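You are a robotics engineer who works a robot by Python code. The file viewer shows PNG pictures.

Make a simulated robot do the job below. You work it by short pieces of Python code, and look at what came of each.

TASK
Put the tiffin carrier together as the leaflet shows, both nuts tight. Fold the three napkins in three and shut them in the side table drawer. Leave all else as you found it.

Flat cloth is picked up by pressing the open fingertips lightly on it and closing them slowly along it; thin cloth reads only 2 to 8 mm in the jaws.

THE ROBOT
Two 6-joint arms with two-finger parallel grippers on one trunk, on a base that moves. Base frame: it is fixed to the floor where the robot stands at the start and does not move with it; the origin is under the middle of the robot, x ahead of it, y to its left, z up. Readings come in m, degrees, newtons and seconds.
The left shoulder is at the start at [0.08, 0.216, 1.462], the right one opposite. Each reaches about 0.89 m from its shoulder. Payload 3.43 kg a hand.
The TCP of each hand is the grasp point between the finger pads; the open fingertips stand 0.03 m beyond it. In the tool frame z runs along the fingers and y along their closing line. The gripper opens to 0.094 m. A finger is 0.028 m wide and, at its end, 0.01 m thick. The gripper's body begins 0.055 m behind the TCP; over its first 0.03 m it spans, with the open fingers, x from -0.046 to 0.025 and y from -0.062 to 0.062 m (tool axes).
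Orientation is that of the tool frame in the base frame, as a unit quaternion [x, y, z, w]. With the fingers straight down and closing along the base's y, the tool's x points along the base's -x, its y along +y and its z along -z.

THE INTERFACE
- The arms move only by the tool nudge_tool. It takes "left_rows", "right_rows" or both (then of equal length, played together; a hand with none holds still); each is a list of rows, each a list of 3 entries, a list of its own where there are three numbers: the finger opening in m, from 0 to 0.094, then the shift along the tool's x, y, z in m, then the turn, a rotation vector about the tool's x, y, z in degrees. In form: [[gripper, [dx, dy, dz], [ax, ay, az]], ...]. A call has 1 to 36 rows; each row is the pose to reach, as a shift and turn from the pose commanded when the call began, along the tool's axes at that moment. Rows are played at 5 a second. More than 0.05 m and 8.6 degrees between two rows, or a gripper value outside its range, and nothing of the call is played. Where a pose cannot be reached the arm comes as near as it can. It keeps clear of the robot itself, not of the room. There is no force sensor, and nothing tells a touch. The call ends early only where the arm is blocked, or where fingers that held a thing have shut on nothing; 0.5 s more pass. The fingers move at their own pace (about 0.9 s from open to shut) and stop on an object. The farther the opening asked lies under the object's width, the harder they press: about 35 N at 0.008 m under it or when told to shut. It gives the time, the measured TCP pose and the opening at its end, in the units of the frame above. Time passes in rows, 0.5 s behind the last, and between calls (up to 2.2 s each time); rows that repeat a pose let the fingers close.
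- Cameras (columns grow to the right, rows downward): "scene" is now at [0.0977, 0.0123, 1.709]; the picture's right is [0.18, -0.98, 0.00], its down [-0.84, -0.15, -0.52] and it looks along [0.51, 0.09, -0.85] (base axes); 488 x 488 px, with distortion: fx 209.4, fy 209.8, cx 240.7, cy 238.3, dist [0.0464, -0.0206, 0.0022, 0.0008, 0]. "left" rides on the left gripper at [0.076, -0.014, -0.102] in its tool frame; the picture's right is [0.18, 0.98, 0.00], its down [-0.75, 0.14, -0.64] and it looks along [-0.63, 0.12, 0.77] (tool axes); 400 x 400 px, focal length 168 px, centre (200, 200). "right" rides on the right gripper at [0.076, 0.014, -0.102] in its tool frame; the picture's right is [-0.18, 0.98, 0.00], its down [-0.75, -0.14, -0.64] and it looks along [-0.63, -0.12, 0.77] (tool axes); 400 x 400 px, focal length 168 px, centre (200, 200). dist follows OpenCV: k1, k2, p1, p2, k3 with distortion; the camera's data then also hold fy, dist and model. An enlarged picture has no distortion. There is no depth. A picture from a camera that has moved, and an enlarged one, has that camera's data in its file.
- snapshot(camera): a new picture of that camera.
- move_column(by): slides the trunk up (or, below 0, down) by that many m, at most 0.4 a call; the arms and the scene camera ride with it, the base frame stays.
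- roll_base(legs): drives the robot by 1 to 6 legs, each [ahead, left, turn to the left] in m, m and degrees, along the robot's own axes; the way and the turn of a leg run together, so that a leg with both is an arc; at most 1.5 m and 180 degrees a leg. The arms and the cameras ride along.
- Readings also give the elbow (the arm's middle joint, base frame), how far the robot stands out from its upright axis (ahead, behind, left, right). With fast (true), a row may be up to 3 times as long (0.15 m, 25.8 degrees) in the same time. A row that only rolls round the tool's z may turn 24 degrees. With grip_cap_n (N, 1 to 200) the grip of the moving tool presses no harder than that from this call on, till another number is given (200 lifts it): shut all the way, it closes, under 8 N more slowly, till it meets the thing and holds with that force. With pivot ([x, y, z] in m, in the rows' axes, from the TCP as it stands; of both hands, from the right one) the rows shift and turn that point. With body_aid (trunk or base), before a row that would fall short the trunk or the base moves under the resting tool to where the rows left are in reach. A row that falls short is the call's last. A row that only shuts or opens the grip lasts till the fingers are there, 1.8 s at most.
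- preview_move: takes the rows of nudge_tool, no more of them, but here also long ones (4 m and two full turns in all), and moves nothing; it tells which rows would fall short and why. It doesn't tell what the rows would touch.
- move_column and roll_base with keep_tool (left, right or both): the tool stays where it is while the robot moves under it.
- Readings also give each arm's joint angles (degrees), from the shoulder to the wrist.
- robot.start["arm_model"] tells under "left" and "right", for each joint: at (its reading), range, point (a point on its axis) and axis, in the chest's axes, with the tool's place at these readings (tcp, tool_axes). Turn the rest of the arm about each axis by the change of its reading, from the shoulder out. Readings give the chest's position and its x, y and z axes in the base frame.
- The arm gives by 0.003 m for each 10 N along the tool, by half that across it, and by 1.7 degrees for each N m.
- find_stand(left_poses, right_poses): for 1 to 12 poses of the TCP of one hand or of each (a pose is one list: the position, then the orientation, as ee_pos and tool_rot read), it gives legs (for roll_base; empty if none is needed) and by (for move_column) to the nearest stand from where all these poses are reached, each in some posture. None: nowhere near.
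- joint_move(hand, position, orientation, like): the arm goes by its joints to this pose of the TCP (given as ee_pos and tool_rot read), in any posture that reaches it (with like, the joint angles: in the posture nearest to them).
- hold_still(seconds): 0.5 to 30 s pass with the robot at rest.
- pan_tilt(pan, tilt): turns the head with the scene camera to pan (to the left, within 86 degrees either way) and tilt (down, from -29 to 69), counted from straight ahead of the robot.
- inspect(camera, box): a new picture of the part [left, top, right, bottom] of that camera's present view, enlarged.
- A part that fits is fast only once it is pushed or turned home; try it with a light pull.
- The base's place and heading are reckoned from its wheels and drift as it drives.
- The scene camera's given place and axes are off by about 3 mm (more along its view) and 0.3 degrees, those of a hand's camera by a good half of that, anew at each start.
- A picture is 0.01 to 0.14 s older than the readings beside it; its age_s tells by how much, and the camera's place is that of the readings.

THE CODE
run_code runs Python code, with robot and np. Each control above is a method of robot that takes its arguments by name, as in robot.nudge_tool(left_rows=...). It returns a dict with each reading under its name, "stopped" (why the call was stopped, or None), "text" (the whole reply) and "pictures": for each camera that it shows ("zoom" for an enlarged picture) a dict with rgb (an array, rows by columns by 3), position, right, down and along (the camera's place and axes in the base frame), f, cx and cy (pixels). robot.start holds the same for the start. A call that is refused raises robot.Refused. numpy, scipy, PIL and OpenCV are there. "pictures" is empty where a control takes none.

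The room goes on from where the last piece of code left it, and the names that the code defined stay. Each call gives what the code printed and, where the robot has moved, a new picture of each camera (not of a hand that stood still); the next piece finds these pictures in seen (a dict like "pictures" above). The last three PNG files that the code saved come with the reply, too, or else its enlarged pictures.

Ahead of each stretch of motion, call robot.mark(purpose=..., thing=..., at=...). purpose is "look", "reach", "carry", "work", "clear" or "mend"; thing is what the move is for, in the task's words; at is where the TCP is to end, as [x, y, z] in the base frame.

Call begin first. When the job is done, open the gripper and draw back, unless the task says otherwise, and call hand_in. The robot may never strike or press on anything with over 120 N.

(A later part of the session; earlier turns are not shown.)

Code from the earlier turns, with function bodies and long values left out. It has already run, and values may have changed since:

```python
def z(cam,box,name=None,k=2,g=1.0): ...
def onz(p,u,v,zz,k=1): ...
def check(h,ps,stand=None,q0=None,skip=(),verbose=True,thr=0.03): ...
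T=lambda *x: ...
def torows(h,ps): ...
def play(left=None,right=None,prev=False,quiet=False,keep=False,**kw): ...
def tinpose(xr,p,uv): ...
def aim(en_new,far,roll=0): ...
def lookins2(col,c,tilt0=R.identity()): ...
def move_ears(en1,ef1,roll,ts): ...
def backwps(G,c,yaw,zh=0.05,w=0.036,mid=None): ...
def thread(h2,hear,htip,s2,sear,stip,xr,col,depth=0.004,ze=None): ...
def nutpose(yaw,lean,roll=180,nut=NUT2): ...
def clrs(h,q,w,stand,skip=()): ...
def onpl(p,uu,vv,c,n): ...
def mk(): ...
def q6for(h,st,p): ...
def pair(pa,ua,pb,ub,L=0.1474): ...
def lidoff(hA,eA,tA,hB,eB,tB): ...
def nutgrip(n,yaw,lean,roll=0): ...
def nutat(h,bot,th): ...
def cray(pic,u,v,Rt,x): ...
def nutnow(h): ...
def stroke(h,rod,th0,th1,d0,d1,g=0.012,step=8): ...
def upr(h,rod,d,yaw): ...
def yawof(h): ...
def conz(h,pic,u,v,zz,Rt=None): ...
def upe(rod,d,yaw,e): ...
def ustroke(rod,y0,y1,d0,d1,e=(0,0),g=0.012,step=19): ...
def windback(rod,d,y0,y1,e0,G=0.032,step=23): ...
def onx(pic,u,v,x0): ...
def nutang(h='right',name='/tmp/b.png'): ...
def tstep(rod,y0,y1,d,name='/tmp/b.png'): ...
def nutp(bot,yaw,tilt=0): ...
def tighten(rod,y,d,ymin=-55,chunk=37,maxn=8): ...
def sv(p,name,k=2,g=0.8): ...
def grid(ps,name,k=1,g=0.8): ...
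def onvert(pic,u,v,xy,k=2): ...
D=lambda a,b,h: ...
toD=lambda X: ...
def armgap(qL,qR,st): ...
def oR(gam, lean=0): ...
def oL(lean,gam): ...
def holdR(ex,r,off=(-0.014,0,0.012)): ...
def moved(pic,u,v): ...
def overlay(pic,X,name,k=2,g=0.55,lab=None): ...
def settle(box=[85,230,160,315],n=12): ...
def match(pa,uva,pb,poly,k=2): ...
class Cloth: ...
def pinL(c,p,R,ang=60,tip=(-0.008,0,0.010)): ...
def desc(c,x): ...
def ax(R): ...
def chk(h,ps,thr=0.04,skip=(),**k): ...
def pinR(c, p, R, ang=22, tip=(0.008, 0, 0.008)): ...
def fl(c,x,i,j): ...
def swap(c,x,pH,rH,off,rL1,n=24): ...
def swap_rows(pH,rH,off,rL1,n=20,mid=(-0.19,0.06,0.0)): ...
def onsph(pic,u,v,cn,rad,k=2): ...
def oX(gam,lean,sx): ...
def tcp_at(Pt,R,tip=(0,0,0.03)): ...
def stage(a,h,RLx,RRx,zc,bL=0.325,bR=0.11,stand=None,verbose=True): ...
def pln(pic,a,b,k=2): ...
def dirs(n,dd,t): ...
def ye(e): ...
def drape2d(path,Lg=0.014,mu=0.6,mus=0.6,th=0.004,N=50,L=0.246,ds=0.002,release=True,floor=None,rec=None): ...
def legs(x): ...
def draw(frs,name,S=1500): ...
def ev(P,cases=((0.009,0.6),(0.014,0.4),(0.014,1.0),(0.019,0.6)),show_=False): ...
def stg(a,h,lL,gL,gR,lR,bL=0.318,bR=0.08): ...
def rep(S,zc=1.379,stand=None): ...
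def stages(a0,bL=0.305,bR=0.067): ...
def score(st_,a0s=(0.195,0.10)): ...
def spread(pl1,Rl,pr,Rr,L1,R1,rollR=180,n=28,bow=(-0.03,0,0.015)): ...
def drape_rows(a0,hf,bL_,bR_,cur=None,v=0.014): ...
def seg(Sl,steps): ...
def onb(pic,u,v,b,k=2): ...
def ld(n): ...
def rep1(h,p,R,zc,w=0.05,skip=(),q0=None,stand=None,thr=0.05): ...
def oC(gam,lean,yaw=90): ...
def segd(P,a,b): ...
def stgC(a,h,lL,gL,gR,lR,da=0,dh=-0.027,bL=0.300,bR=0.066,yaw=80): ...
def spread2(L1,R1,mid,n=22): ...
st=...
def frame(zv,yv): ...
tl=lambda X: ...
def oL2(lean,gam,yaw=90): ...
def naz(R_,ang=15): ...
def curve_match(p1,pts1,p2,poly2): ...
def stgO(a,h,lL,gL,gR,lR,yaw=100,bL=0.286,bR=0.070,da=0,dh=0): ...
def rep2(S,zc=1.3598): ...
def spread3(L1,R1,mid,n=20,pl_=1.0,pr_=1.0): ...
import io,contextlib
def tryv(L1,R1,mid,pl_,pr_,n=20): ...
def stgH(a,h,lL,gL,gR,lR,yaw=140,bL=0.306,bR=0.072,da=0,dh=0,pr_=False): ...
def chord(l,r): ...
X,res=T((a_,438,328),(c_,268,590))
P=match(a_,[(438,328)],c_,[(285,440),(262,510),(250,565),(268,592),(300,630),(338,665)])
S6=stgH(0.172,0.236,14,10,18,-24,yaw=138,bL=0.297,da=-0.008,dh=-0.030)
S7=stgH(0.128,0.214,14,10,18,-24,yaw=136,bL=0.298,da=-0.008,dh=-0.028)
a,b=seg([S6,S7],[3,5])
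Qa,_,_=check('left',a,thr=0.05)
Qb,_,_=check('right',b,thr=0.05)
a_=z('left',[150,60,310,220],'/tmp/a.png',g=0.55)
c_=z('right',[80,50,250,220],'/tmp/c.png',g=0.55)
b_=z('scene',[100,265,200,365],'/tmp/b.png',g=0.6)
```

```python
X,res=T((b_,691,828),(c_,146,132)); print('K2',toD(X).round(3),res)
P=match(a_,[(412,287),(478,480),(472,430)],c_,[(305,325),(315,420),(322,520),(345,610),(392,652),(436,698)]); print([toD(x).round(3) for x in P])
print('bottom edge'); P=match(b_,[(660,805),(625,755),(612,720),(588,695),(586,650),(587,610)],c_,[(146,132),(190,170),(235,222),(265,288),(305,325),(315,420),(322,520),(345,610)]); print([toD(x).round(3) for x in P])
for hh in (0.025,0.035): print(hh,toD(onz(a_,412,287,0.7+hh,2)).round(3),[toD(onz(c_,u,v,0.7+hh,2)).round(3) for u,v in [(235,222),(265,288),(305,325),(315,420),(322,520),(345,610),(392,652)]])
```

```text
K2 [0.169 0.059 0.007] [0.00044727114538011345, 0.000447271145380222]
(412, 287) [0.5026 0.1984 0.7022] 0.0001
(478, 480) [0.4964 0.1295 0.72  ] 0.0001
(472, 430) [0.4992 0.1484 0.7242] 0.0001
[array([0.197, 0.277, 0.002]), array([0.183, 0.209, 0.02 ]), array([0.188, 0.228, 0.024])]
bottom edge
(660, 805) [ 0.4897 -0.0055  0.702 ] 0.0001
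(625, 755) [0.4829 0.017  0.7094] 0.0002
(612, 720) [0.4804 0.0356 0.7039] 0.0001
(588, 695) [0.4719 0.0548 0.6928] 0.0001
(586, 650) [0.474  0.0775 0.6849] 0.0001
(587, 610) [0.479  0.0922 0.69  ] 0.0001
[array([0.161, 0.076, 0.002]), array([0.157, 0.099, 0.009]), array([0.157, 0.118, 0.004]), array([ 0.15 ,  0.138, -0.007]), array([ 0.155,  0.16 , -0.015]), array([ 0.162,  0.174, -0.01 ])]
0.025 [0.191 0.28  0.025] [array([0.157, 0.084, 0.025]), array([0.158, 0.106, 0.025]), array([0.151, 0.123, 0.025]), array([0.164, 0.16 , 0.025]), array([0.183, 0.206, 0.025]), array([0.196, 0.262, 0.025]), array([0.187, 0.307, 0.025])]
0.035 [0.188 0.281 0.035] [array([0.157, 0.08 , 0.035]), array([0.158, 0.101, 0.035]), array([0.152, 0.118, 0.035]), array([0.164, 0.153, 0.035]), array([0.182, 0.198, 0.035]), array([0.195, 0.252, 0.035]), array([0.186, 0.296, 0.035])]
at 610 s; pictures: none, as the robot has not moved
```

```python
S8=stgH(0.112,0.172,14,10,18,-22,yaw=132,bL=0.298,da=0.004,dh=-0.028)
S9=stgH(0.105,0.151,14,10,18,-22,yaw=130,bL=0.297,da=0.006,dh=-0.026)
a,b=seg([S8,S9],[4,2]); print([chord(l,r) for l,r in zip(a,b)])
Qa,_,_=check('left',a,thr=0.05);Qb,_,_=check('right',b,thr=0.05); print([armgap(x,y,st) for x,y in zip(Qa,Qb)])
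```

```text
[0.204, 0.204, 0.204, 0.2041, 0.2036, 0.2031]
left 6 rows, ik err 0.0 q end [  1.  29.   0.  64.  13. -82. 133.] min [ -0.  29.   0.  64.  13. -91. 133.] max [  1.  29.   0.  73.  13. -82. 142.] step 2.0
   near: {}
right 6 rows, ik err 0.0 q end [-41.   9.   0. 100.   5. -81.  42.] min [-41.   9.   0. 100.   5. -90.  40.] max [-38.   9.   0. 109.   8. -81.  42.] step 2.0
   near: {}
[0.042, 0.041, 0.039, 0.038, 0.039, 0.041]
at 610 s; pictures: none, as the robot has not moved
```

```python
robot.mark(purpose='work',thing='orange napkin',at=S9[0][0].tolist())
play(left=a,right=b)
a_=z('left',[150,40,330,220],'/tmp/a.png',g=0.55); c_=z('right',[70,40,250,220],'/tmp/c.png',g=0.55); b_=z('scene',[100,275,190,365],'/tmp/b.png',g=0.6)
```

```text
left 6 rows; off mm [-0.1  0.7 -0.1] deg [ 0.06  0.08 -0.4 ] w 0.0016
right 6 rows; off mm [ 0.9 -0.4  0.4] deg [-0.29  0.42  0.34] w 0.002
at 612 s; pictures: scene, right, left, a.png, c.png, b.png
```

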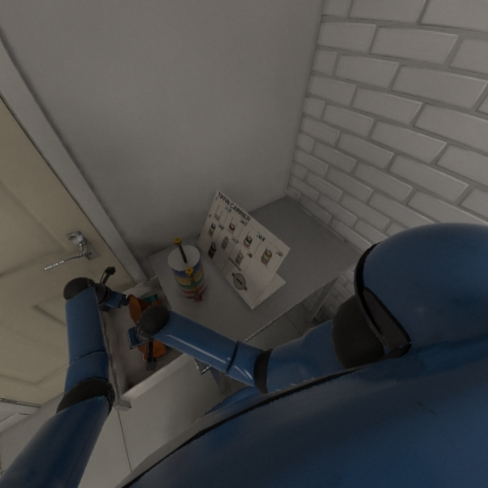

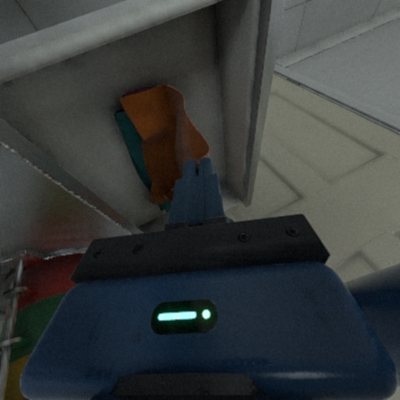

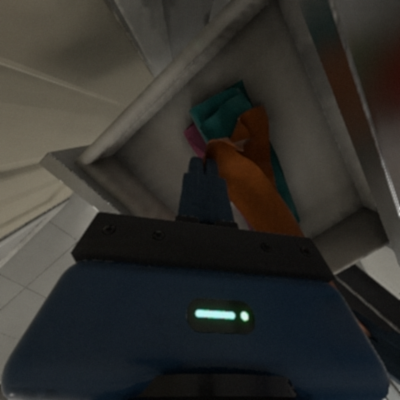

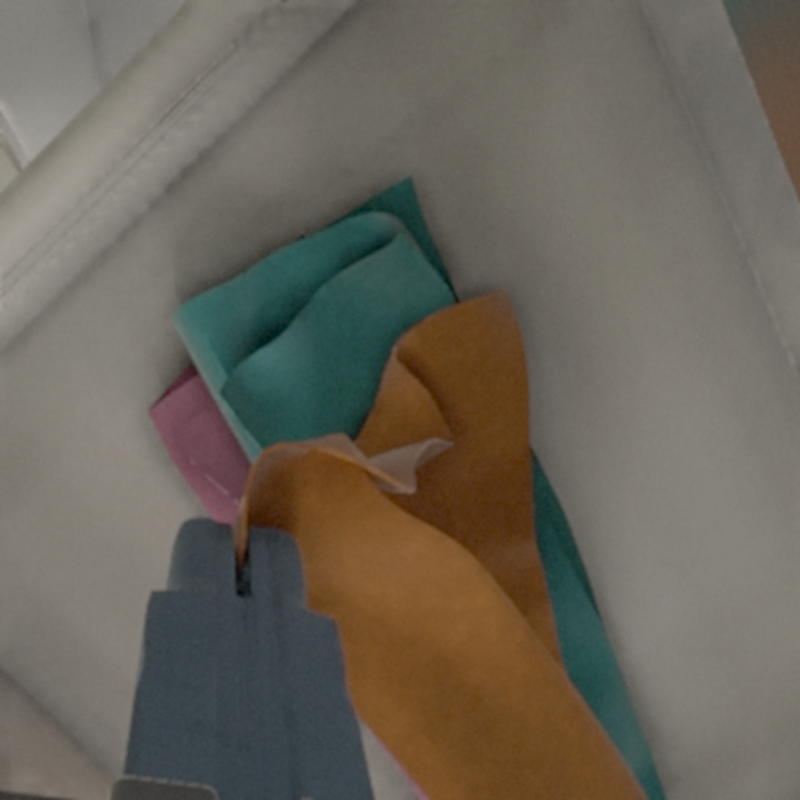

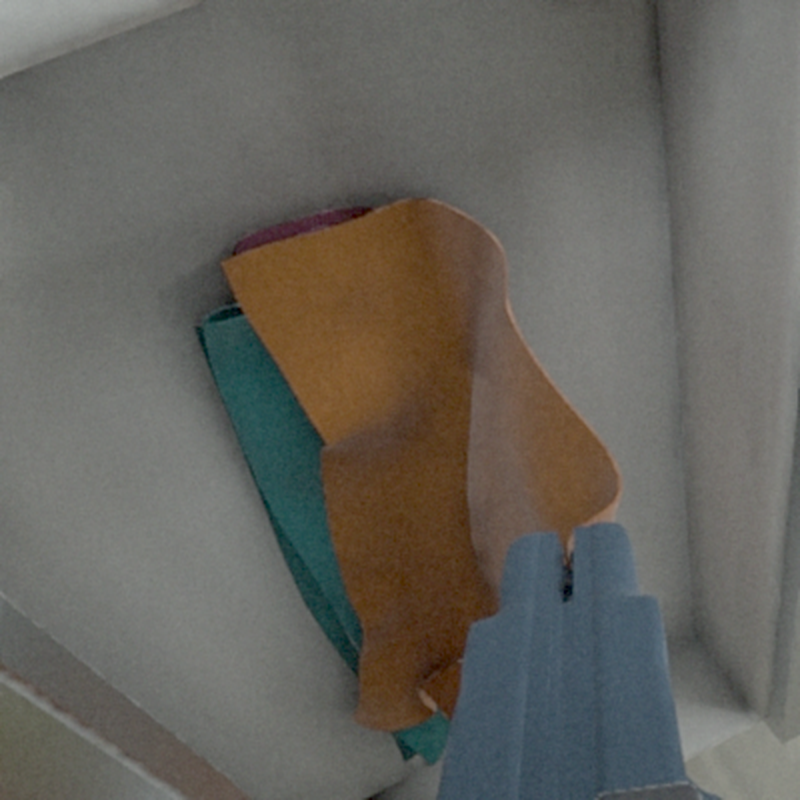

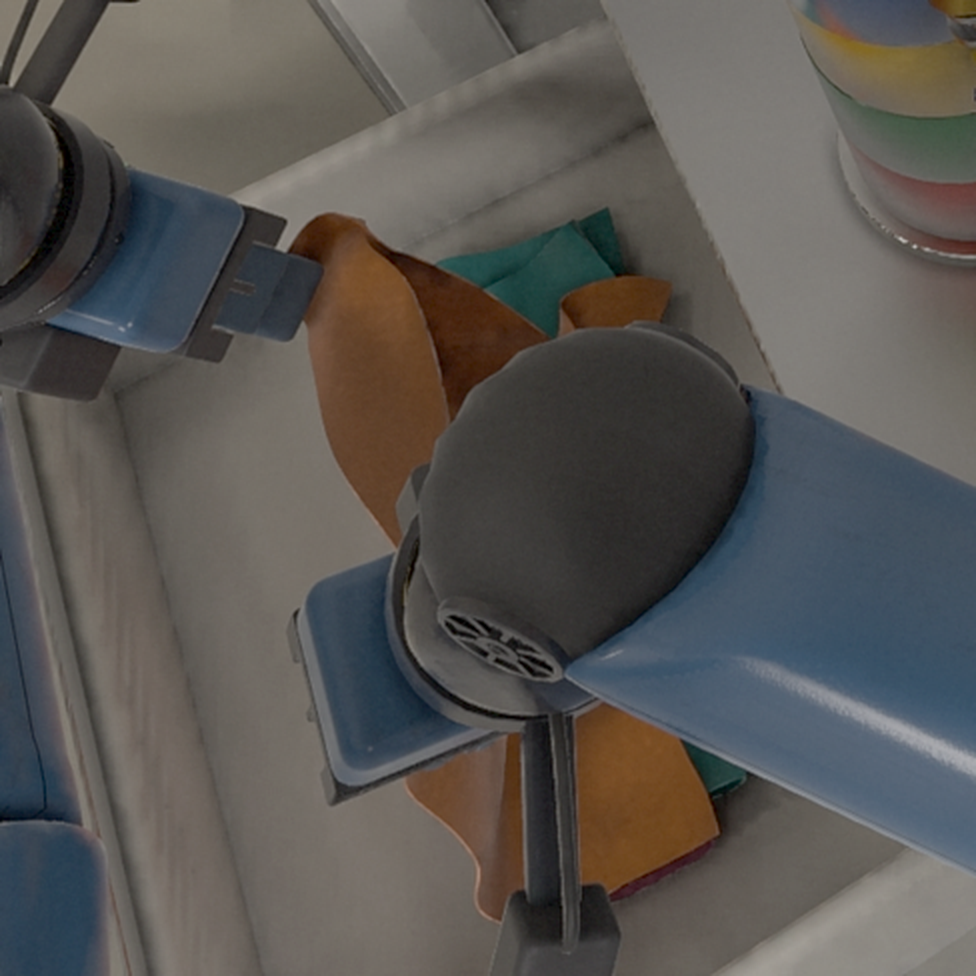

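```python
a_=z('left',[195,90,295,190],'/tmp/a.png',g=0.5); c_=z('right',[135,160,195,220],'/tmp/c.png',g=0.45); b_=z('scene',[120,282,175,322],'/tmp/b.png',g=0.55)
```

```text
at 612 s; pictures: a.png, c.png, b.png
```

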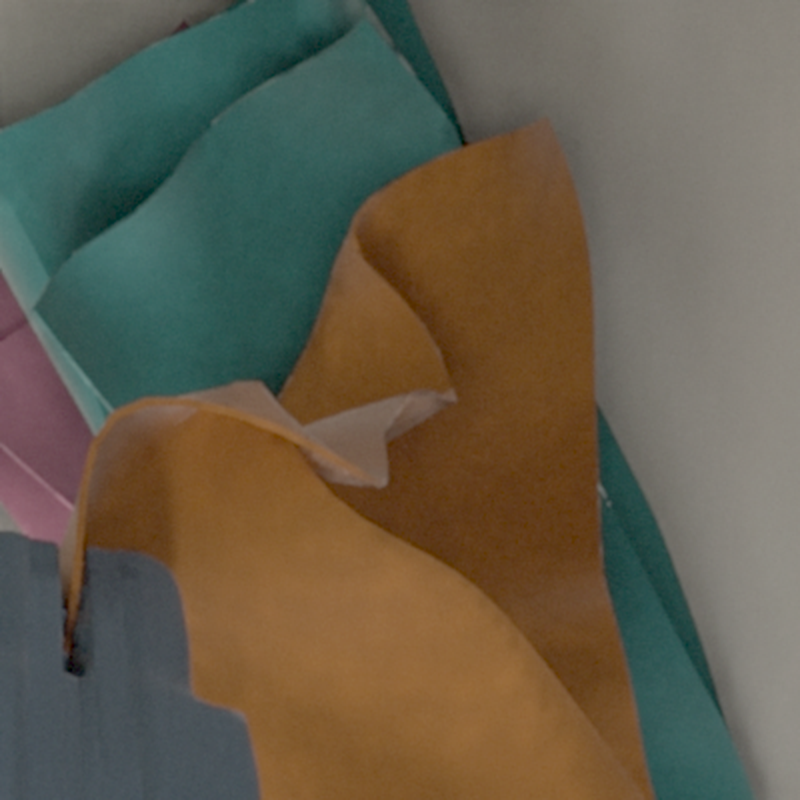

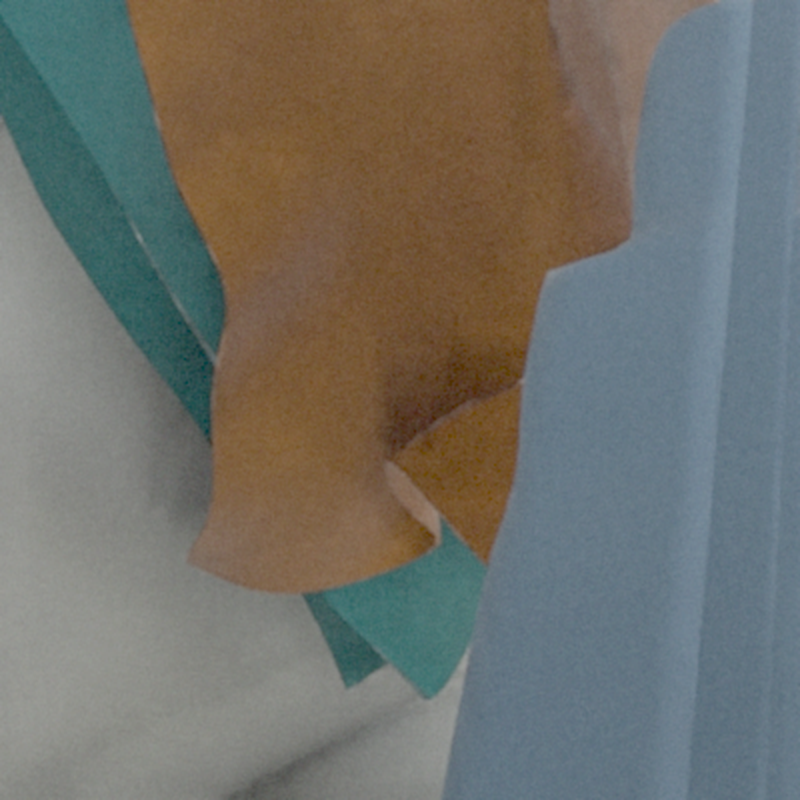

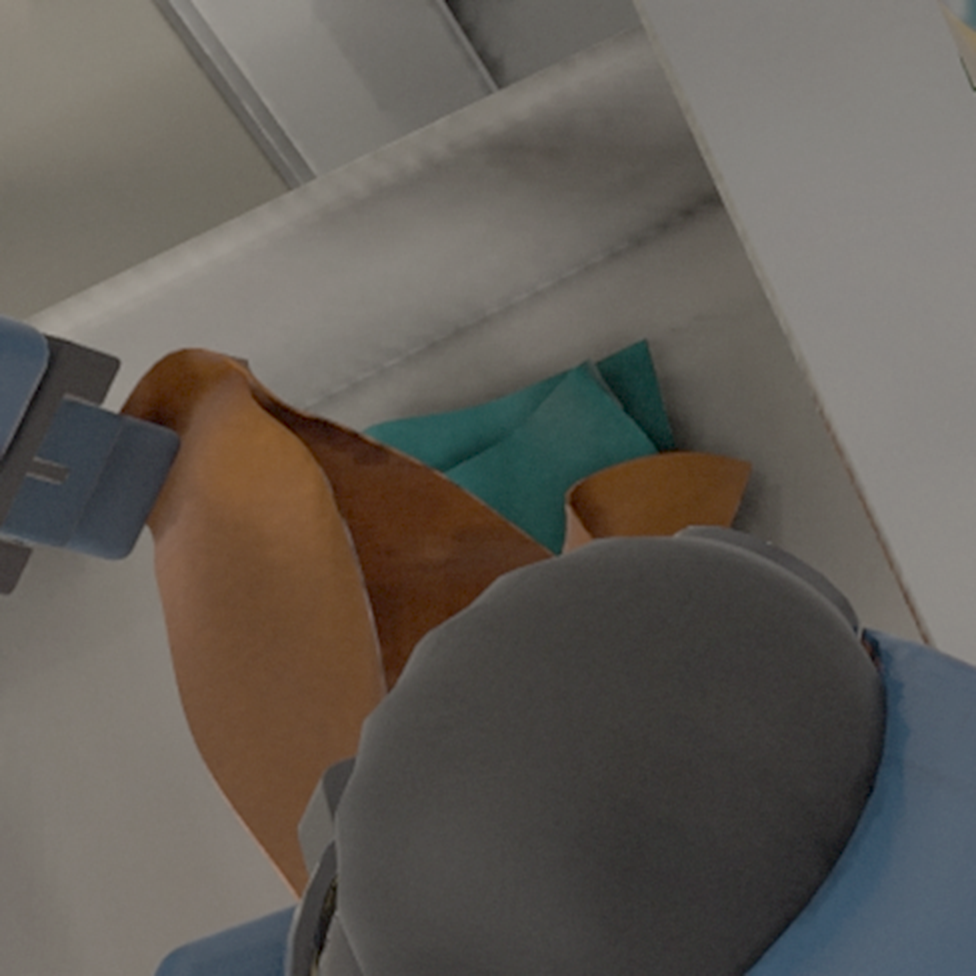

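```python
X,res=T((a_,548,118),(c_,187,560),(b_,752,463)); print('K1',toD(X).round(3),res)
X,res=T((a_,357,228),(c_,437,540),(b_,567,495)); print('fold1 at e1',toD(X).round(3),res)
X,res=T((a_,456,398),(c_,387,463)); print('kink',toD(X).round(3),res)
P=match(b_,[(130,405),(185,350),(240,365),(260,395),(310,418),(400,450),(480,502),(545,550)],a_,[(70,640),(80,540),(95,440),(150,402),(220,408),(300,440),(383,485),(388,440),(456,398)]); print([toD(x).round(3) for x in P])
d_=z('right',[70,40,250,220]); e_=z('scene',[100,275,190,365])
X,res=T((d_,222,262),(e_,718,832)); print('K2',toD(X).round(3),res)
P=match(e_,[(490,915),(478,880),(465,845),(435,815),(408,785)],d_,[(380,207),(425,198),(480,225),(505,265),(510,310),(550,385),(600,440),(620,480),(612,515)]); print([toD(x).round(3) for x in P])
for hh in (0.02,0.03): print(hh,[toD(onz(d_,u,v,0.7+hh,2)).round(3) for u,v in [(425,198),(322,450),(330,520),(362,630)]])
```

```text
K1 [0.209 0.27  0.013] [0.0024861010550155027, 0.0013833669407453818, 0.0037176609570749326]
fold1 at e1 [0.169 0.279 0.027] [0.0015170160648694305, 0.0017108033658977772, 0.0029754055899254167]
kink [0.167 0.246 0.031] [0.0008279843507063158, 0.0008279843507061719]
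(130, 405) [0.4124 0.2016 0.8309] 0.0
(185, 350) [0.4292 0.1998 0.8453] 0.0
(240, 365) [0.4386 0.193  0.8416] 0.0
(260, 395) [0.4391 0.1898 0.8324] 0.0
(310, 418) [0.4452 0.1873 0.82  ] 0.0001
(400, 450) [0.4569 0.1824 0.8002] 0.0009
(480, 502) [0.465  0.1763 0.775 ] 0.0019
(545, 550) [0.4717 0.1706 0.7526] 0.0023
[array([0.108, 0.29 , 0.131]), array([0.124, 0.287, 0.145]), array([0.133, 0.279, 0.142]), array([0.133, 0.276, 0.132]), array([0.139, 0.273, 0.12 ]), array([0.15 , 0.266, 0.1  ]), array([0.157, 0.259, 0.075]), array([0.163, 0.253, 0.053])]
K2 [0.152 0.062 0.007] [0.0004830316002011865, 0.00048303160020109437]
(490, 915) [ 0.428  -0.0453  0.8014] 0.0
(478, 880) [ 0.4267 -0.0337  0.8023] 0.0
(465, 845) [ 0.4526 -0.0648  0.909 ] 0.0
(435, 815) [ 0.439  -0.0413  0.8812] 0.0
(408, 785) [0.3895 0.0404 0.7228] 0.0
[array([0.096, 0.043, 0.101]), array([0.096, 0.055, 0.102]), array([0.118, 0.021, 0.209]), array([0.107, 0.046, 0.181]), array([0.067, 0.133, 0.023])]
0.02 [array([0.091, 0.062, 0.02 ]), array([0.153, 0.121, 0.02 ]), array([0.163, 0.148, 0.02 ]), array([0.176, 0.207, 0.02 ])]
0.03 [array([0.093, 0.058, 0.03 ]), array([0.152, 0.115, 0.03 ]), array([0.162, 0.141, 0.03 ]), array([0.175, 0.197, 0.03 ])]
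at 612 s; pictures: 1060_zoom.png, 1061_zoom.png
```

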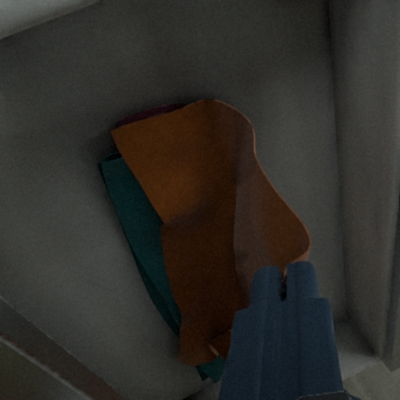

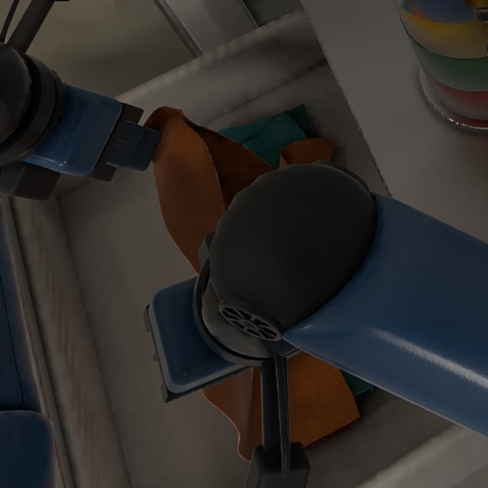

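```python
def fit(a,h,lL,gL,gR,lR,yaw,da,dh,ch=0.2045,bR=0.070):
    lo,hi=0.22,0.34
    for _ in range(20):
        m=(lo+hi)/2
        if chord(*stgH(a,h,lL,gL,gR,lR,yaw=yaw,bL=m,bR=bR,da=da,dh=dh))>ch: hi=m
        else: lo=m
    print('bL',round(m,3),end=''); return stgH(a,h,lL,gL,gR,lR,yaw=yaw,bL=m,bR=bR,da=da,dh=dh,pr_=True)
S10=fit(0.072,0.135,16,10,14,-18,118,-0.012,0.02)
a,b=seg([S10],[6]); print([chord(l,r) for l,r in zip(a,b)])
Qa,_,_=check('left',a,thr=0.06);Qb,_,_=check('right',b,thr=0.06); print([armgap(x,y,st) for x,y in zip(Qa,Qb)])
for args in [(22,10,14,-22,115),(25,8,14,-22,110),(25,12,14,-22,110)]:
    S_=fit(0.072,0.135,*args,-0.012,0.02); rep2([S_])
```

```text
bL 0.301   chord 0.221 exitL [0.031 0.281 0.141] K0 [0.032 0.282 0.16 ] K3 [0.082 0.068 0.167]
[0.2038, 0.2032, 0.203, 0.2032, 0.2037, 0.2046]
left 6 rows, ik err 0.0 q end [  8.  31.   0.  66.  16. -88. 116.] min [  2.  29.   0.  64.  14. -88. 116.] max [  8.  31.   0.  66.  16. -83. 130.] step 3.0
   near: {('hand', 'lever'): (0.041, 4), ('hand', 'dfront'): (0.054, 4)}
right 6 rows, ik err 0.0 q end [-45.  16.   0.  90.   4. -83.  44.] min [-45.  10.   0.  90.   4. -83.  42.] max [-42.  16.   0.  98.   6. -82.  44.] step 2.0
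   near: {}
[0.044, 0.044, 0.044, 0.045, 0.046, 0.047]
bL 0.299   chord 0.221 exitL [0.032 0.281 0.138] K0 [0.031 0.281 0.157] K3 [0.084 0.068 0.167]
L [ 10.  31.   0.  64.  23. -87. 111.] 0.0 R [-43.  14.   0.  91.   7. -80.  43.] 0.0 gap 0.067 {} {}
bL 0.296   chord 0.221 exitL [0.031 0.28  0.137] K0 [0.03  0.28  0.155] K3 [0.084 0.068 0.167]
L [ 11.  33.   0.  60.  26. -88. 104.] 0.0 R [-43.  14.   0.  91.   7. -80.  43.] 0.0 gap 0.075 {} {}
bL 0.295   chord 0.221 exitL [0.031 0.28  0.136] K0 [0.03  0.279 0.154] K3 [0.084 0.068 0.167]
L [ 11.  30.   0.  65.  26. -85. 105.] 0.0 R [-43.  14.   0.  91.   7. -80.  43.] 0.0 gap 0.07 {} {}
at 612 s; pictures: none, as the robot has not moved
```

```python
S10=fit(0.072,0.135,17,10,14,-19,116,-0.012,0.02)
a,b=seg([S10],[6])
robot.mark(purpose='work',thing='orange napkin',at=S10[0][0].tolist())
play(left=a,right=b)
a_=z('left',[170,40,350,220],'/tmp/a.png',g=0.55); c_=z('right',[50,40,240,230],'/tmp/c.png',g=0.55); b_=z('scene',[95,275,185,365],'/tmp/b.png',g=0.6)
```

```text
bL 0.3   chord 0.221 exitL [0.031 0.281 0.141] K0 [0.032 0.281 0.159] K3 [0.083 0.068 0.167]
left 6 rows; off mm [-0.3  0.2  0.1] deg [0.09 0.11 0.12] w 0.0016
right 6 rows; off mm [ 0.4 -0.4 -0.2] deg [ 0.49 -0.44 -0.21] w 0.002
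at 614 s; pictures: scene, right, left, a.png, c.png, b.png
```

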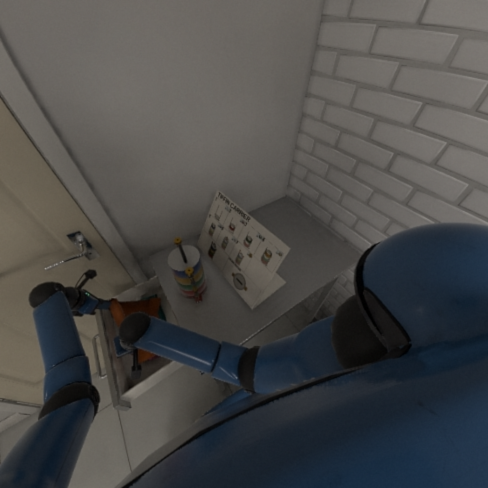

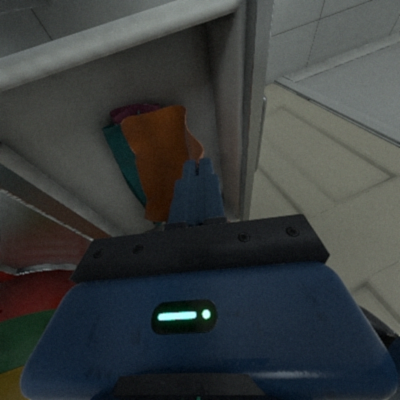

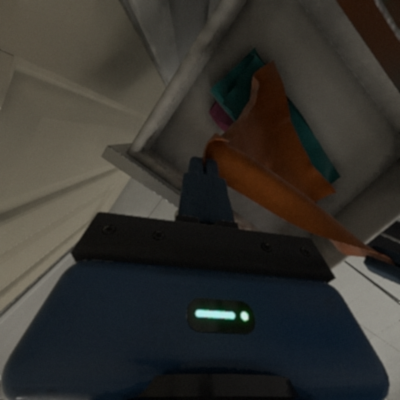

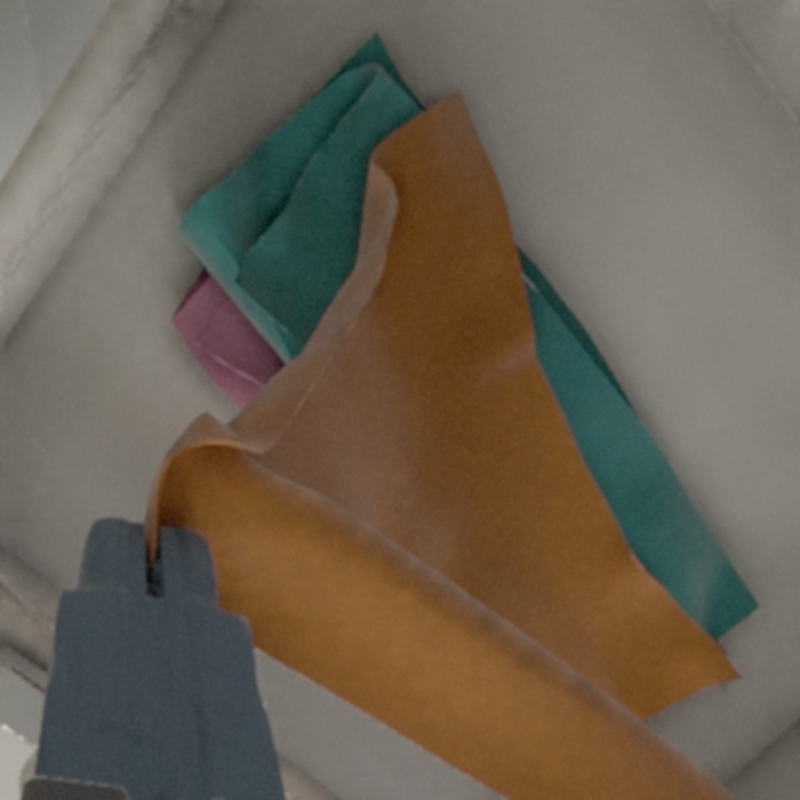

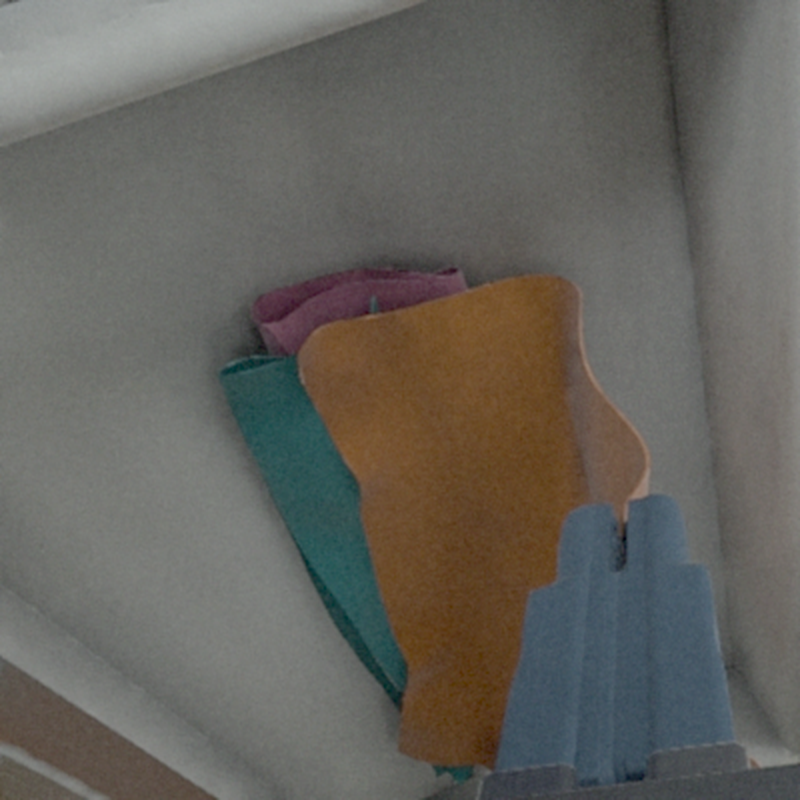

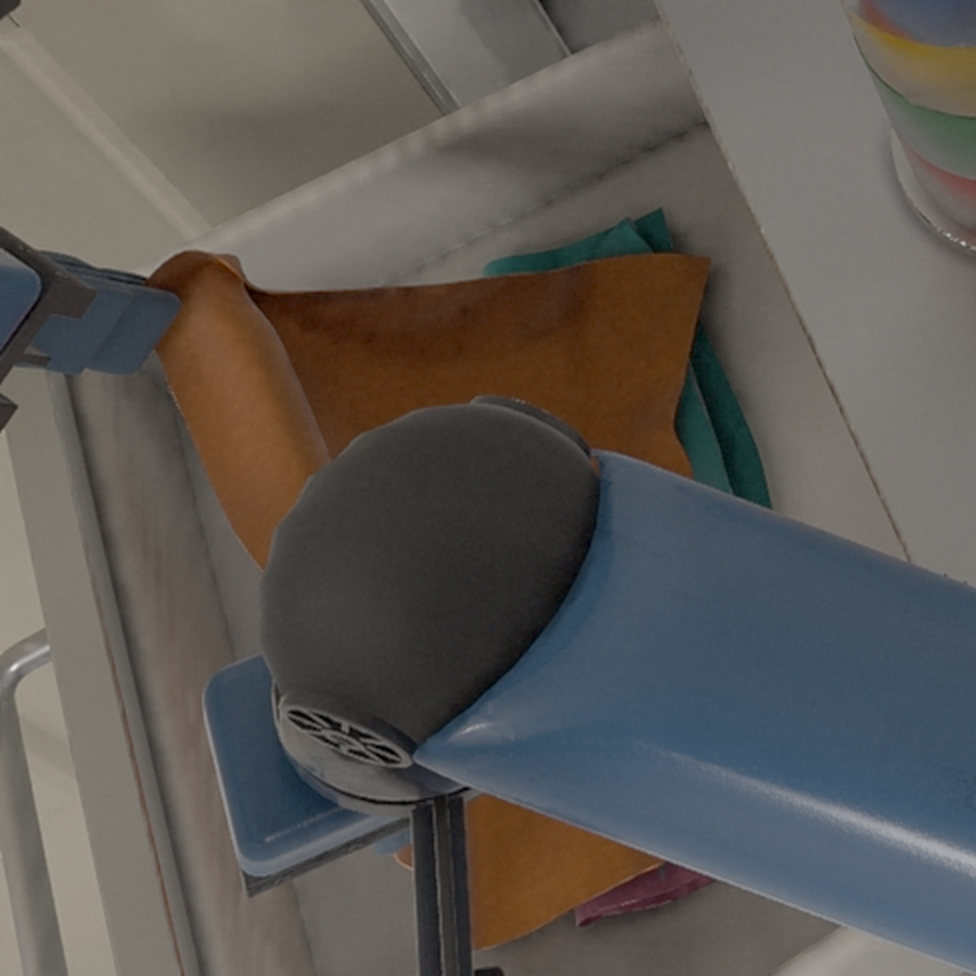

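```python
X,res=T((a_,460,90),(c_,398,748),(b_,711,258)); print('K1',toD(X).round(3),res)
X,res=T((a_,740,677),(c_,298,358)); print('K2',toD(X).round(3),res)
P=match(a_,[(635,555),(535,350),(505,210)],c_,[(298,358),(310,400),(360,480),(368,550),(385,610),(408,672),(398,748)]); print('bottom',[toD(x).round(3) for x in P])
P=match(b_,[(640,255),(570,266),(500,277),(420,285),(340,291),(265,293),(240,260),(195,252)],a_,[(460,90),(420,115),(372,152),(392,180),(398,210),(380,280),(340,345),(305,400),(268,448),(230,445),(185,445),(158,480),(152,560)]); print('e1',[toD(x).round(3) for x in P])
for hh in (0.01,0.02,0.03): print(hh,[toD(onz(c_,u,v,0.7+hh,2)).round(3) for u,v in [(320,328),(400,307),(470,290),(530,276),(575,285)]])
```

```text
K1 [0.208 0.283 0.013] [0.002837656181122784, 0.001942983060902815, 0.004346350136644552]
K2 [0.137 0.066 0.036] [0.0010910751401981256, 0.0010910751401980367]
(635, 555) [0.4695 0.04   0.7182] 0.0
(535, 350) [0.4847 0.1247 0.7149] 0.0
(505, 210) [0.498  0.1676 0.7226] 0.0001
bottom [array([0.146, 0.123, 0.018]), array([0.171, 0.206, 0.015]), array([0.189, 0.247, 0.023])]
(640, 255) [0.4939 0.2039 0.7453] 0.0
(570, 266) [0.4683 0.2097 0.7488] 0.0
(500, 277) [0.4494 0.1966 0.7809] 0.0
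(420, 285) [0.4277 0.1908 0.8056] 0.0001
(340, 291) [0.406  0.1894 0.824 ] 0.0001
(265, 293) [0.3869 0.1891 0.8411] 0.0
(240, 260) [0.3868 0.1926 0.8606] 0.0
(195, 252) [0.3774 0.1937 0.8734] 0.0
e1 [array([0.189, 0.284, 0.045]), array([0.164, 0.292, 0.049]), array([0.144, 0.281, 0.081]), array([0.122, 0.278, 0.106]), array([0.1  , 0.279, 0.124]), array([0.081, 0.281, 0.141]), array([0.081, 0.284, 0.161]), array([0.072, 0.286, 0.173])]
0.01 [array([0.132, 0.071, 0.01 ]), array([0.106, 0.074, 0.01 ]), array([0.083, 0.077, 0.01 ]), array([0.062, 0.079, 0.01 ]), array([0.048, 0.087, 0.01 ])]
0.02 [array([0.131, 0.067, 0.02 ]), array([0.106, 0.07 , 0.02 ]), array([0.084, 0.072, 0.02 ]), array([0.064, 0.075, 0.02 ]), array([0.05 , 0.082, 0.02 ])]
0.03 [array([0.13 , 0.063, 0.03 ]), array([0.106, 0.066, 0.03 ]), array([0.084, 0.068, 0.03 ]), array([0.065, 0.07 , 0.03 ]), array([0.052, 0.078, 0.03 ])]
at 614 s; pictures: none, as the robot has not moved
```

```python
for lL,gL,yaw,gR,lR in [(5,10,110,14,-30),(-5,10,110,14,-35),(-15,10,100,14,-40),(-25,10,100,14,-45),(-15,20,100,20,-40),(-15,0,100,20,-40),(-10,10,130,20,-40)]:
    print((lL,gL,yaw,gR,lR))
    with contextlib.redirect_stdout(io.StringIO()):
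        S_=[fit(a1,h1,lL,gL,gR,lR,yaw,da,dh) for a1,h1,da,dh in [(0.175,0.24,-0.02,-0.01),(0.12,0.20,0,0),(0.09,0.14,0,0.0)]]
    rep2(S_)
```

```text
(5, 10, 110, 14, -30)
L [  -7.   32.    0.   80.    3. -101.  122.] 0.0 R [-27.   8.   0. 117.  21. -97.  35.] 0.0 gap 0.06 {} {'hand-rodR': 0.04}
L [ -3.  32.   0.  75.   4. -96. 118.] 0.0 R [-34.   9.   0. 107.  17. -88.  38.] 0.0 gap 0.044 {} {}
L [  0.  30.   0.  66.   4. -86. 114.] 0.0 R [-38.   9.   0.  96.  16. -76.  38.] 0.0 gap 0.053 {} {}
(-5, 10, 110, 14, -35)
L [ -11.   34.    0.   77.   -7. -103.  122.] 0.0 R [-24.   6.   0. 117.  26. -94.  34.] 0.0 gap 0.047 {} {'hand-rodR': 0.033}
L [ -7.  33.   0.  73.  -7. -97. 119.] 0.0 R [-32.   7.   0. 108.  22. -84.  37.] 0.0 gap 0.036 {} {}
L [ -4.  31.   0.  66.  -6. -88. 117.] 0.0 R [-36.   7.   0.  96.  21. -72.  36.] 0.0 gap 0.047 {} {}
(-15, 10, 100, 14, -40)
L [ -15.   35.    0.   74.  -18. -104.  112.] 0.0 R [-22.   4.   0. 116.  31. -90.  32.] 0.0 gap 0.035 {} {'hand-rodR': 0.028}
L [-11.  34.   0.  71. -17. -99. 110.] 0.0 R [-30.   5.   0. 107.  27. -80.  35.] 0.0 gap 0.028 {} {}
L [ -8.  32.   0.  64. -17. -89. 110.] 0.0 R [-34.   6.   0.  96.  27. -68.  33.] 0.0 gap 0.043 {} {}
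(-25, 10, 100, 14, -45)
L [ -19.   38.    0.   69.  -28. -104.  113.] 0.0 R [-19.   2.   0. 115.  36. -87.  30.] 0.0 gap 0.025 {'hand-stack': 0.026} {'hand-rodR': 0.024}
L [-15.  36.   0.  66. -27. -99. 111.] 0.0 R [-28.   3.   0. 107.  33. -76.  32.] 0.0 gap 0.023 {} {}
L [-12.  34.   0.  59. -27. -89. 113.] 0.0 R [-32.   4.   0.  95.  33. -65.  29.] 0.0 gap 0.039 {} {}
(-15, 20, 100, 20, -40)
L [-16.  28.   0.  85. -20. -98. 112.] 0.0 R [-24.   0.   0. 120.  27. -84.  34.] 0.0 gap 0.032 {} {'hand-rodR': 0.039}
L [-12.  26.   0.  82. -19. -92. 110.] 0.0 R [-32.   2.   0. 110.  22. -74.  37.] 0.0 gap 0.02 {} {}
L [ -9.  24.   0.  75. -18. -82. 109.] 0.0 R [-36.   2.   0.  99.  21. -62.  37.] 0.0 gap 0.032 {} {}
(-15, 0, 100, 20, -40)
L [ -14.   42.    0.   63.  -15. -109.  113.] 0.0 R [-24.   0.   0. 120.  27. -84.  34.] 0.0 gap 0.046 {} {'hand-rodR': 0.039}
L [ -10.   41.    0.   59.  -15. -104.  111.] 0.0 R [-32.   2.   0. 110.  22. -74.  37.] 0.0 gap 0.039 {} {}
L [ -8.  40.   0.  51. -15. -93. 111.] 0.0 R [-36.   2.   0.  99.  21. -62.  37.] 0.0 gap 0.056 {} {}
(-10, 10, 130, 20, -40)
L [ -14.   35.    0.   75.  -13. -103.  143.] 0.0 R [-24.   0.   0. 120.  27. -84.  34.] 0.0 gap 0.043 {} {'hand-rodR': 0.039}
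L [-10.  34.   0.  71. -12. -97. 140.] 0.0 R [-32.   2.   0. 110.  22. -74.  37.] 0.0 gap 0.034 {} {}
L [ -7.  32.   0.  64. -12. -88. 139.] 0.0 R [-36.   2.   0.  99.  21. -62.  37.] 0.0 gap 0.049 {} {}
at 614 s; pictures: none, as the robot has not moved
```

```python
for lL,gL,yaw,gR,lR in [(-10,2,118,10,-33),(-10,2,118,14,-30),(-15,0,115,14,-33),(-20,0,115,14,-35),(-15,-5,115,12,-30)]:
    print((lL,gL,yaw,gR,lR))
    S_=[fit(a1,h1,lL,gL,gR,lR,yaw,da,dh) for a1,h1,da,dh in [(0.178,0.245,-0.005,-0.005)]]
    with contextlib.redirect_stdout(io.StringIO()):
        S_+=[fit(a1,h1,lL,gL,gR,lR,yaw,da,dh) for a1,h1,da,dh in [(0.13,0.20,0,0),(0.10,0.14,0,0.0)]]
    rep2(S_)
```

```text
(-10, 2, 118, 10, -33)
bL 0.303   chord 0.222 exitL [0.142 0.282 0.243] K0 [0.151 0.285 0.259] K3 [0.196 0.07  0.274]
L [ -14.   45.    0.   60.  -11. -106.  132.] 0.0 R [ -24.    9.    0.  115.   27. -100.   34.] 0.0 gap 0.038 {} {'hand-rodR': 0.029}
L [ -10.   42.    0.   58.  -10. -100.  129.] 0.0 R [-30.   9.   0. 106.  24. -89.  35.] 0.0 gap 0.035 {} {}
L [ -7.  41.   0.  50. -10. -90. 128.] 0.0 R [-34.   9.   0.  95.  22. -78.  34.] 0.0 gap 0.048 {} {}
(-10, 2, 118, 14, -30)
bL 0.3   chord 0.221 exitL [0.142 0.28  0.243] K0 [0.151 0.282 0.259] K3 [0.195 0.068 0.275]
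L [ -14.   44.    0.   61.  -11. -106.  132.] 0.0 R [-27.   8.   0. 117.  21. -98.  35.] 0.0 gap 0.032 {} {'hand-rodR': 0.038}
L [ -10.   41.    0.   60.  -10. -101.  129.] 0.0 R [-33.   8.   0. 108.  18. -88.  37.] 0.0 gap 0.026 {} {}
L [ -7.  40.   0.  51. -10. -91. 128.] 0.0 R [-37.   8.   0.  97.  16. -76.  37.] 0.0 gap 0.038 {} {}
(-15, 0, 115, 14, -33)
bL 0.299   chord 0.221 exitL [0.141 0.28  0.247] K0 [0.152 0.283 0.262] K3 [0.196 0.068 0.274]
L [ -15.   47.    0.   56.  -15. -107.  130.] 0.0 R [-25.   7.   0. 117.  24. -96.  34.] 0.0 gap 0.03 {} {'hand-rodR': 0.033}
L [ -11.   44.    0.   54.  -15. -102.  127.] 0.0 R [-32.   7.   0. 108.  21. -86.  36.] 0.0 gap 0.027 {} {}
L [ -9.  43.   0.  45. -15. -91. 127.] 0.0 R [-36.   7.   0.  97.  19. -74.  36.] 0.0 gap 0.044 {} {}
(-20, 0, 115, 14, -35)
bL 0.299   chord 0.221 exitL [0.142 0.28  0.249] K0 [0.154 0.283 0.263] K3 [0.197 0.068 0.273]
L [ -17.   49.    0.   52.  -19. -107.  131.] 0.0 R [-24.   6.   0. 117.  26. -95.  34.] 0.0 gap 0.026 {} {'hand-rodR': 0.031}
L [ -13.   45.    0.   51.  -20. -101.  129.] 0.0 R [-31.   6.   0. 108.  23. -84.  36.] 0.0 gap 0.023 {} {}
L [-11.  45.   0.  41. -19. -91. 130.] 0.0 R [-35.   6.   0.  97.  22. -73.  35.] 0.0 gap 0.045 {} {}
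(-15, -5, 115, 12, -30)
bL 0.301   chord 0.221 exitL [0.142 0.282 0.248] K0 [0.152 0.287 0.263] K3 [0.195 0.069 0.275]
L [ -15.   53.    0.   45.  -13. -107.  131.] 0.0 R [ -26.    9.    0.  116.   22. -100.   35.] 0.0 gap 0.033 {} {'hand-rodR': 0.036}
L [ -11.   50.    0.   43.  -13. -101.  128.] 0.0 R [-32.   9.   0. 107.  19. -90.  37.] 0.0 gap 0.032 {} {}
L [ -8.  51.   0.  29. -14. -89. 129.] 0.0 R [-36.   9.   0.  96.  18. -78.  36.] 0.0 gap 0.063 {} {}
at 614 s; pictures: none, as the robot has not moved
```

```python
S11=fit(0.105,0.205,3,6,14,-26,117,-0.010,0.008)
S12=fit(0.145,0.258,-8,3,14,-31,118,-0.008,-0.006)
S13=fit(0.178,0.256,-12,2,14,-33,118,-0.008,-0.008)
a,b=seg([S11,S12,S13],[4,4,3]); print([chord(l,r) for l,r in zip(a,b)])
Qa,_,_=check('left',a,thr=0.06);Qb,_,_=check('right',b,thr=0.05); print([armgap(x,y,st) for x,y in zip(Qa,Qb)])
r=robot.preview_move(left_rows=torows('left',a),right_rows=torows('right',b)); print(r['text'])
if 'every row is in reach' in r['text']:
    robot.mark(purpose='mend',thing='orange napkin',at=S13[0][0].tolist())
    play(left=a,right=b)
```

```text
bL 0.299   chord 0.221 exitL [0.063 0.28  0.208] K0 [0.069 0.281 0.225] K3 [0.12  0.068 0.236]
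bL 0.299   chord 0.221 exitL [0.106 0.278 0.254] K0 [0.114 0.281 0.27 ] K3 [0.162 0.068 0.287]
bL 0.299   chord 0.221 exitL [0.139 0.278 0.252] K0 [0.148 0.281 0.268] K3 [0.196 0.068 0.285]
[0.2052, 0.205, 0.2048, 0.2045, 0.2045, 0.2045, 0.2045, 0.2045, 0.2046, 0.2046, 0.2045]
left 11 rows, ik err 0.0 q end [ -14.   44.    0.   63.  -13. -108.  132.] min [ -14.   31.    0.   63.  -13. -109.  117.] max [  6.  44.   0.  73.  14. -91. 132.] step 4.0
   near: {('hand', 'lever'): (0.043, 0)}
right 11 rows, ik err 0.0 q end [-25.   7.   0. 119.  24. -98.  35.] min [-43.   7.   0.  95.   6. -98.  35.] max [-25.  14.   0. 119.  24. -84.  43.] step 4.0
   near: {('hand', 'rodR'): (0.035, 10)}
[0.046, 0.043, 0.039, 0.034, 0.031, 0.028, 0.023, 0.019, 0.023, 0.026, 0.03]
every row is in reach
left 11 rows; off mm [ 0.  -0.2  0.3] deg [ 0.08 -0.15 -0.06] w 0.0016
right 11 rows; off mm [-0.2  0.4 -0. ] deg [-0.03  0.05  0.16] w 0.002
at 617 s; pictures: scene, right, left
```

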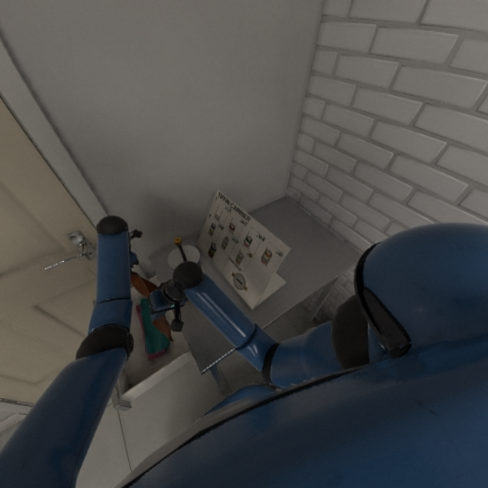

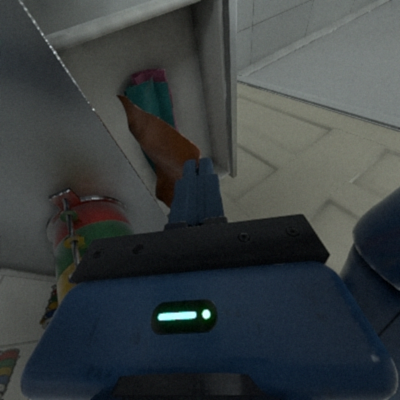

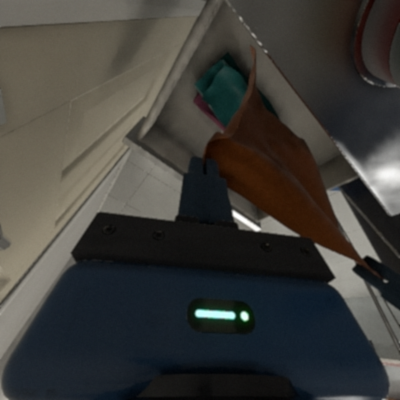

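```python
a_=z('left',[150,30,350,230],'/tmp/a.png',g=0.55); c_=z('right',[80,50,250,220],'/tmp/c.png',g=0.55); b_=z('scene',[100,255,210,365],'/tmp/b.png',g=0.6)
```

```text
at 619 s; pictures: a.png, c.png, b.png
```

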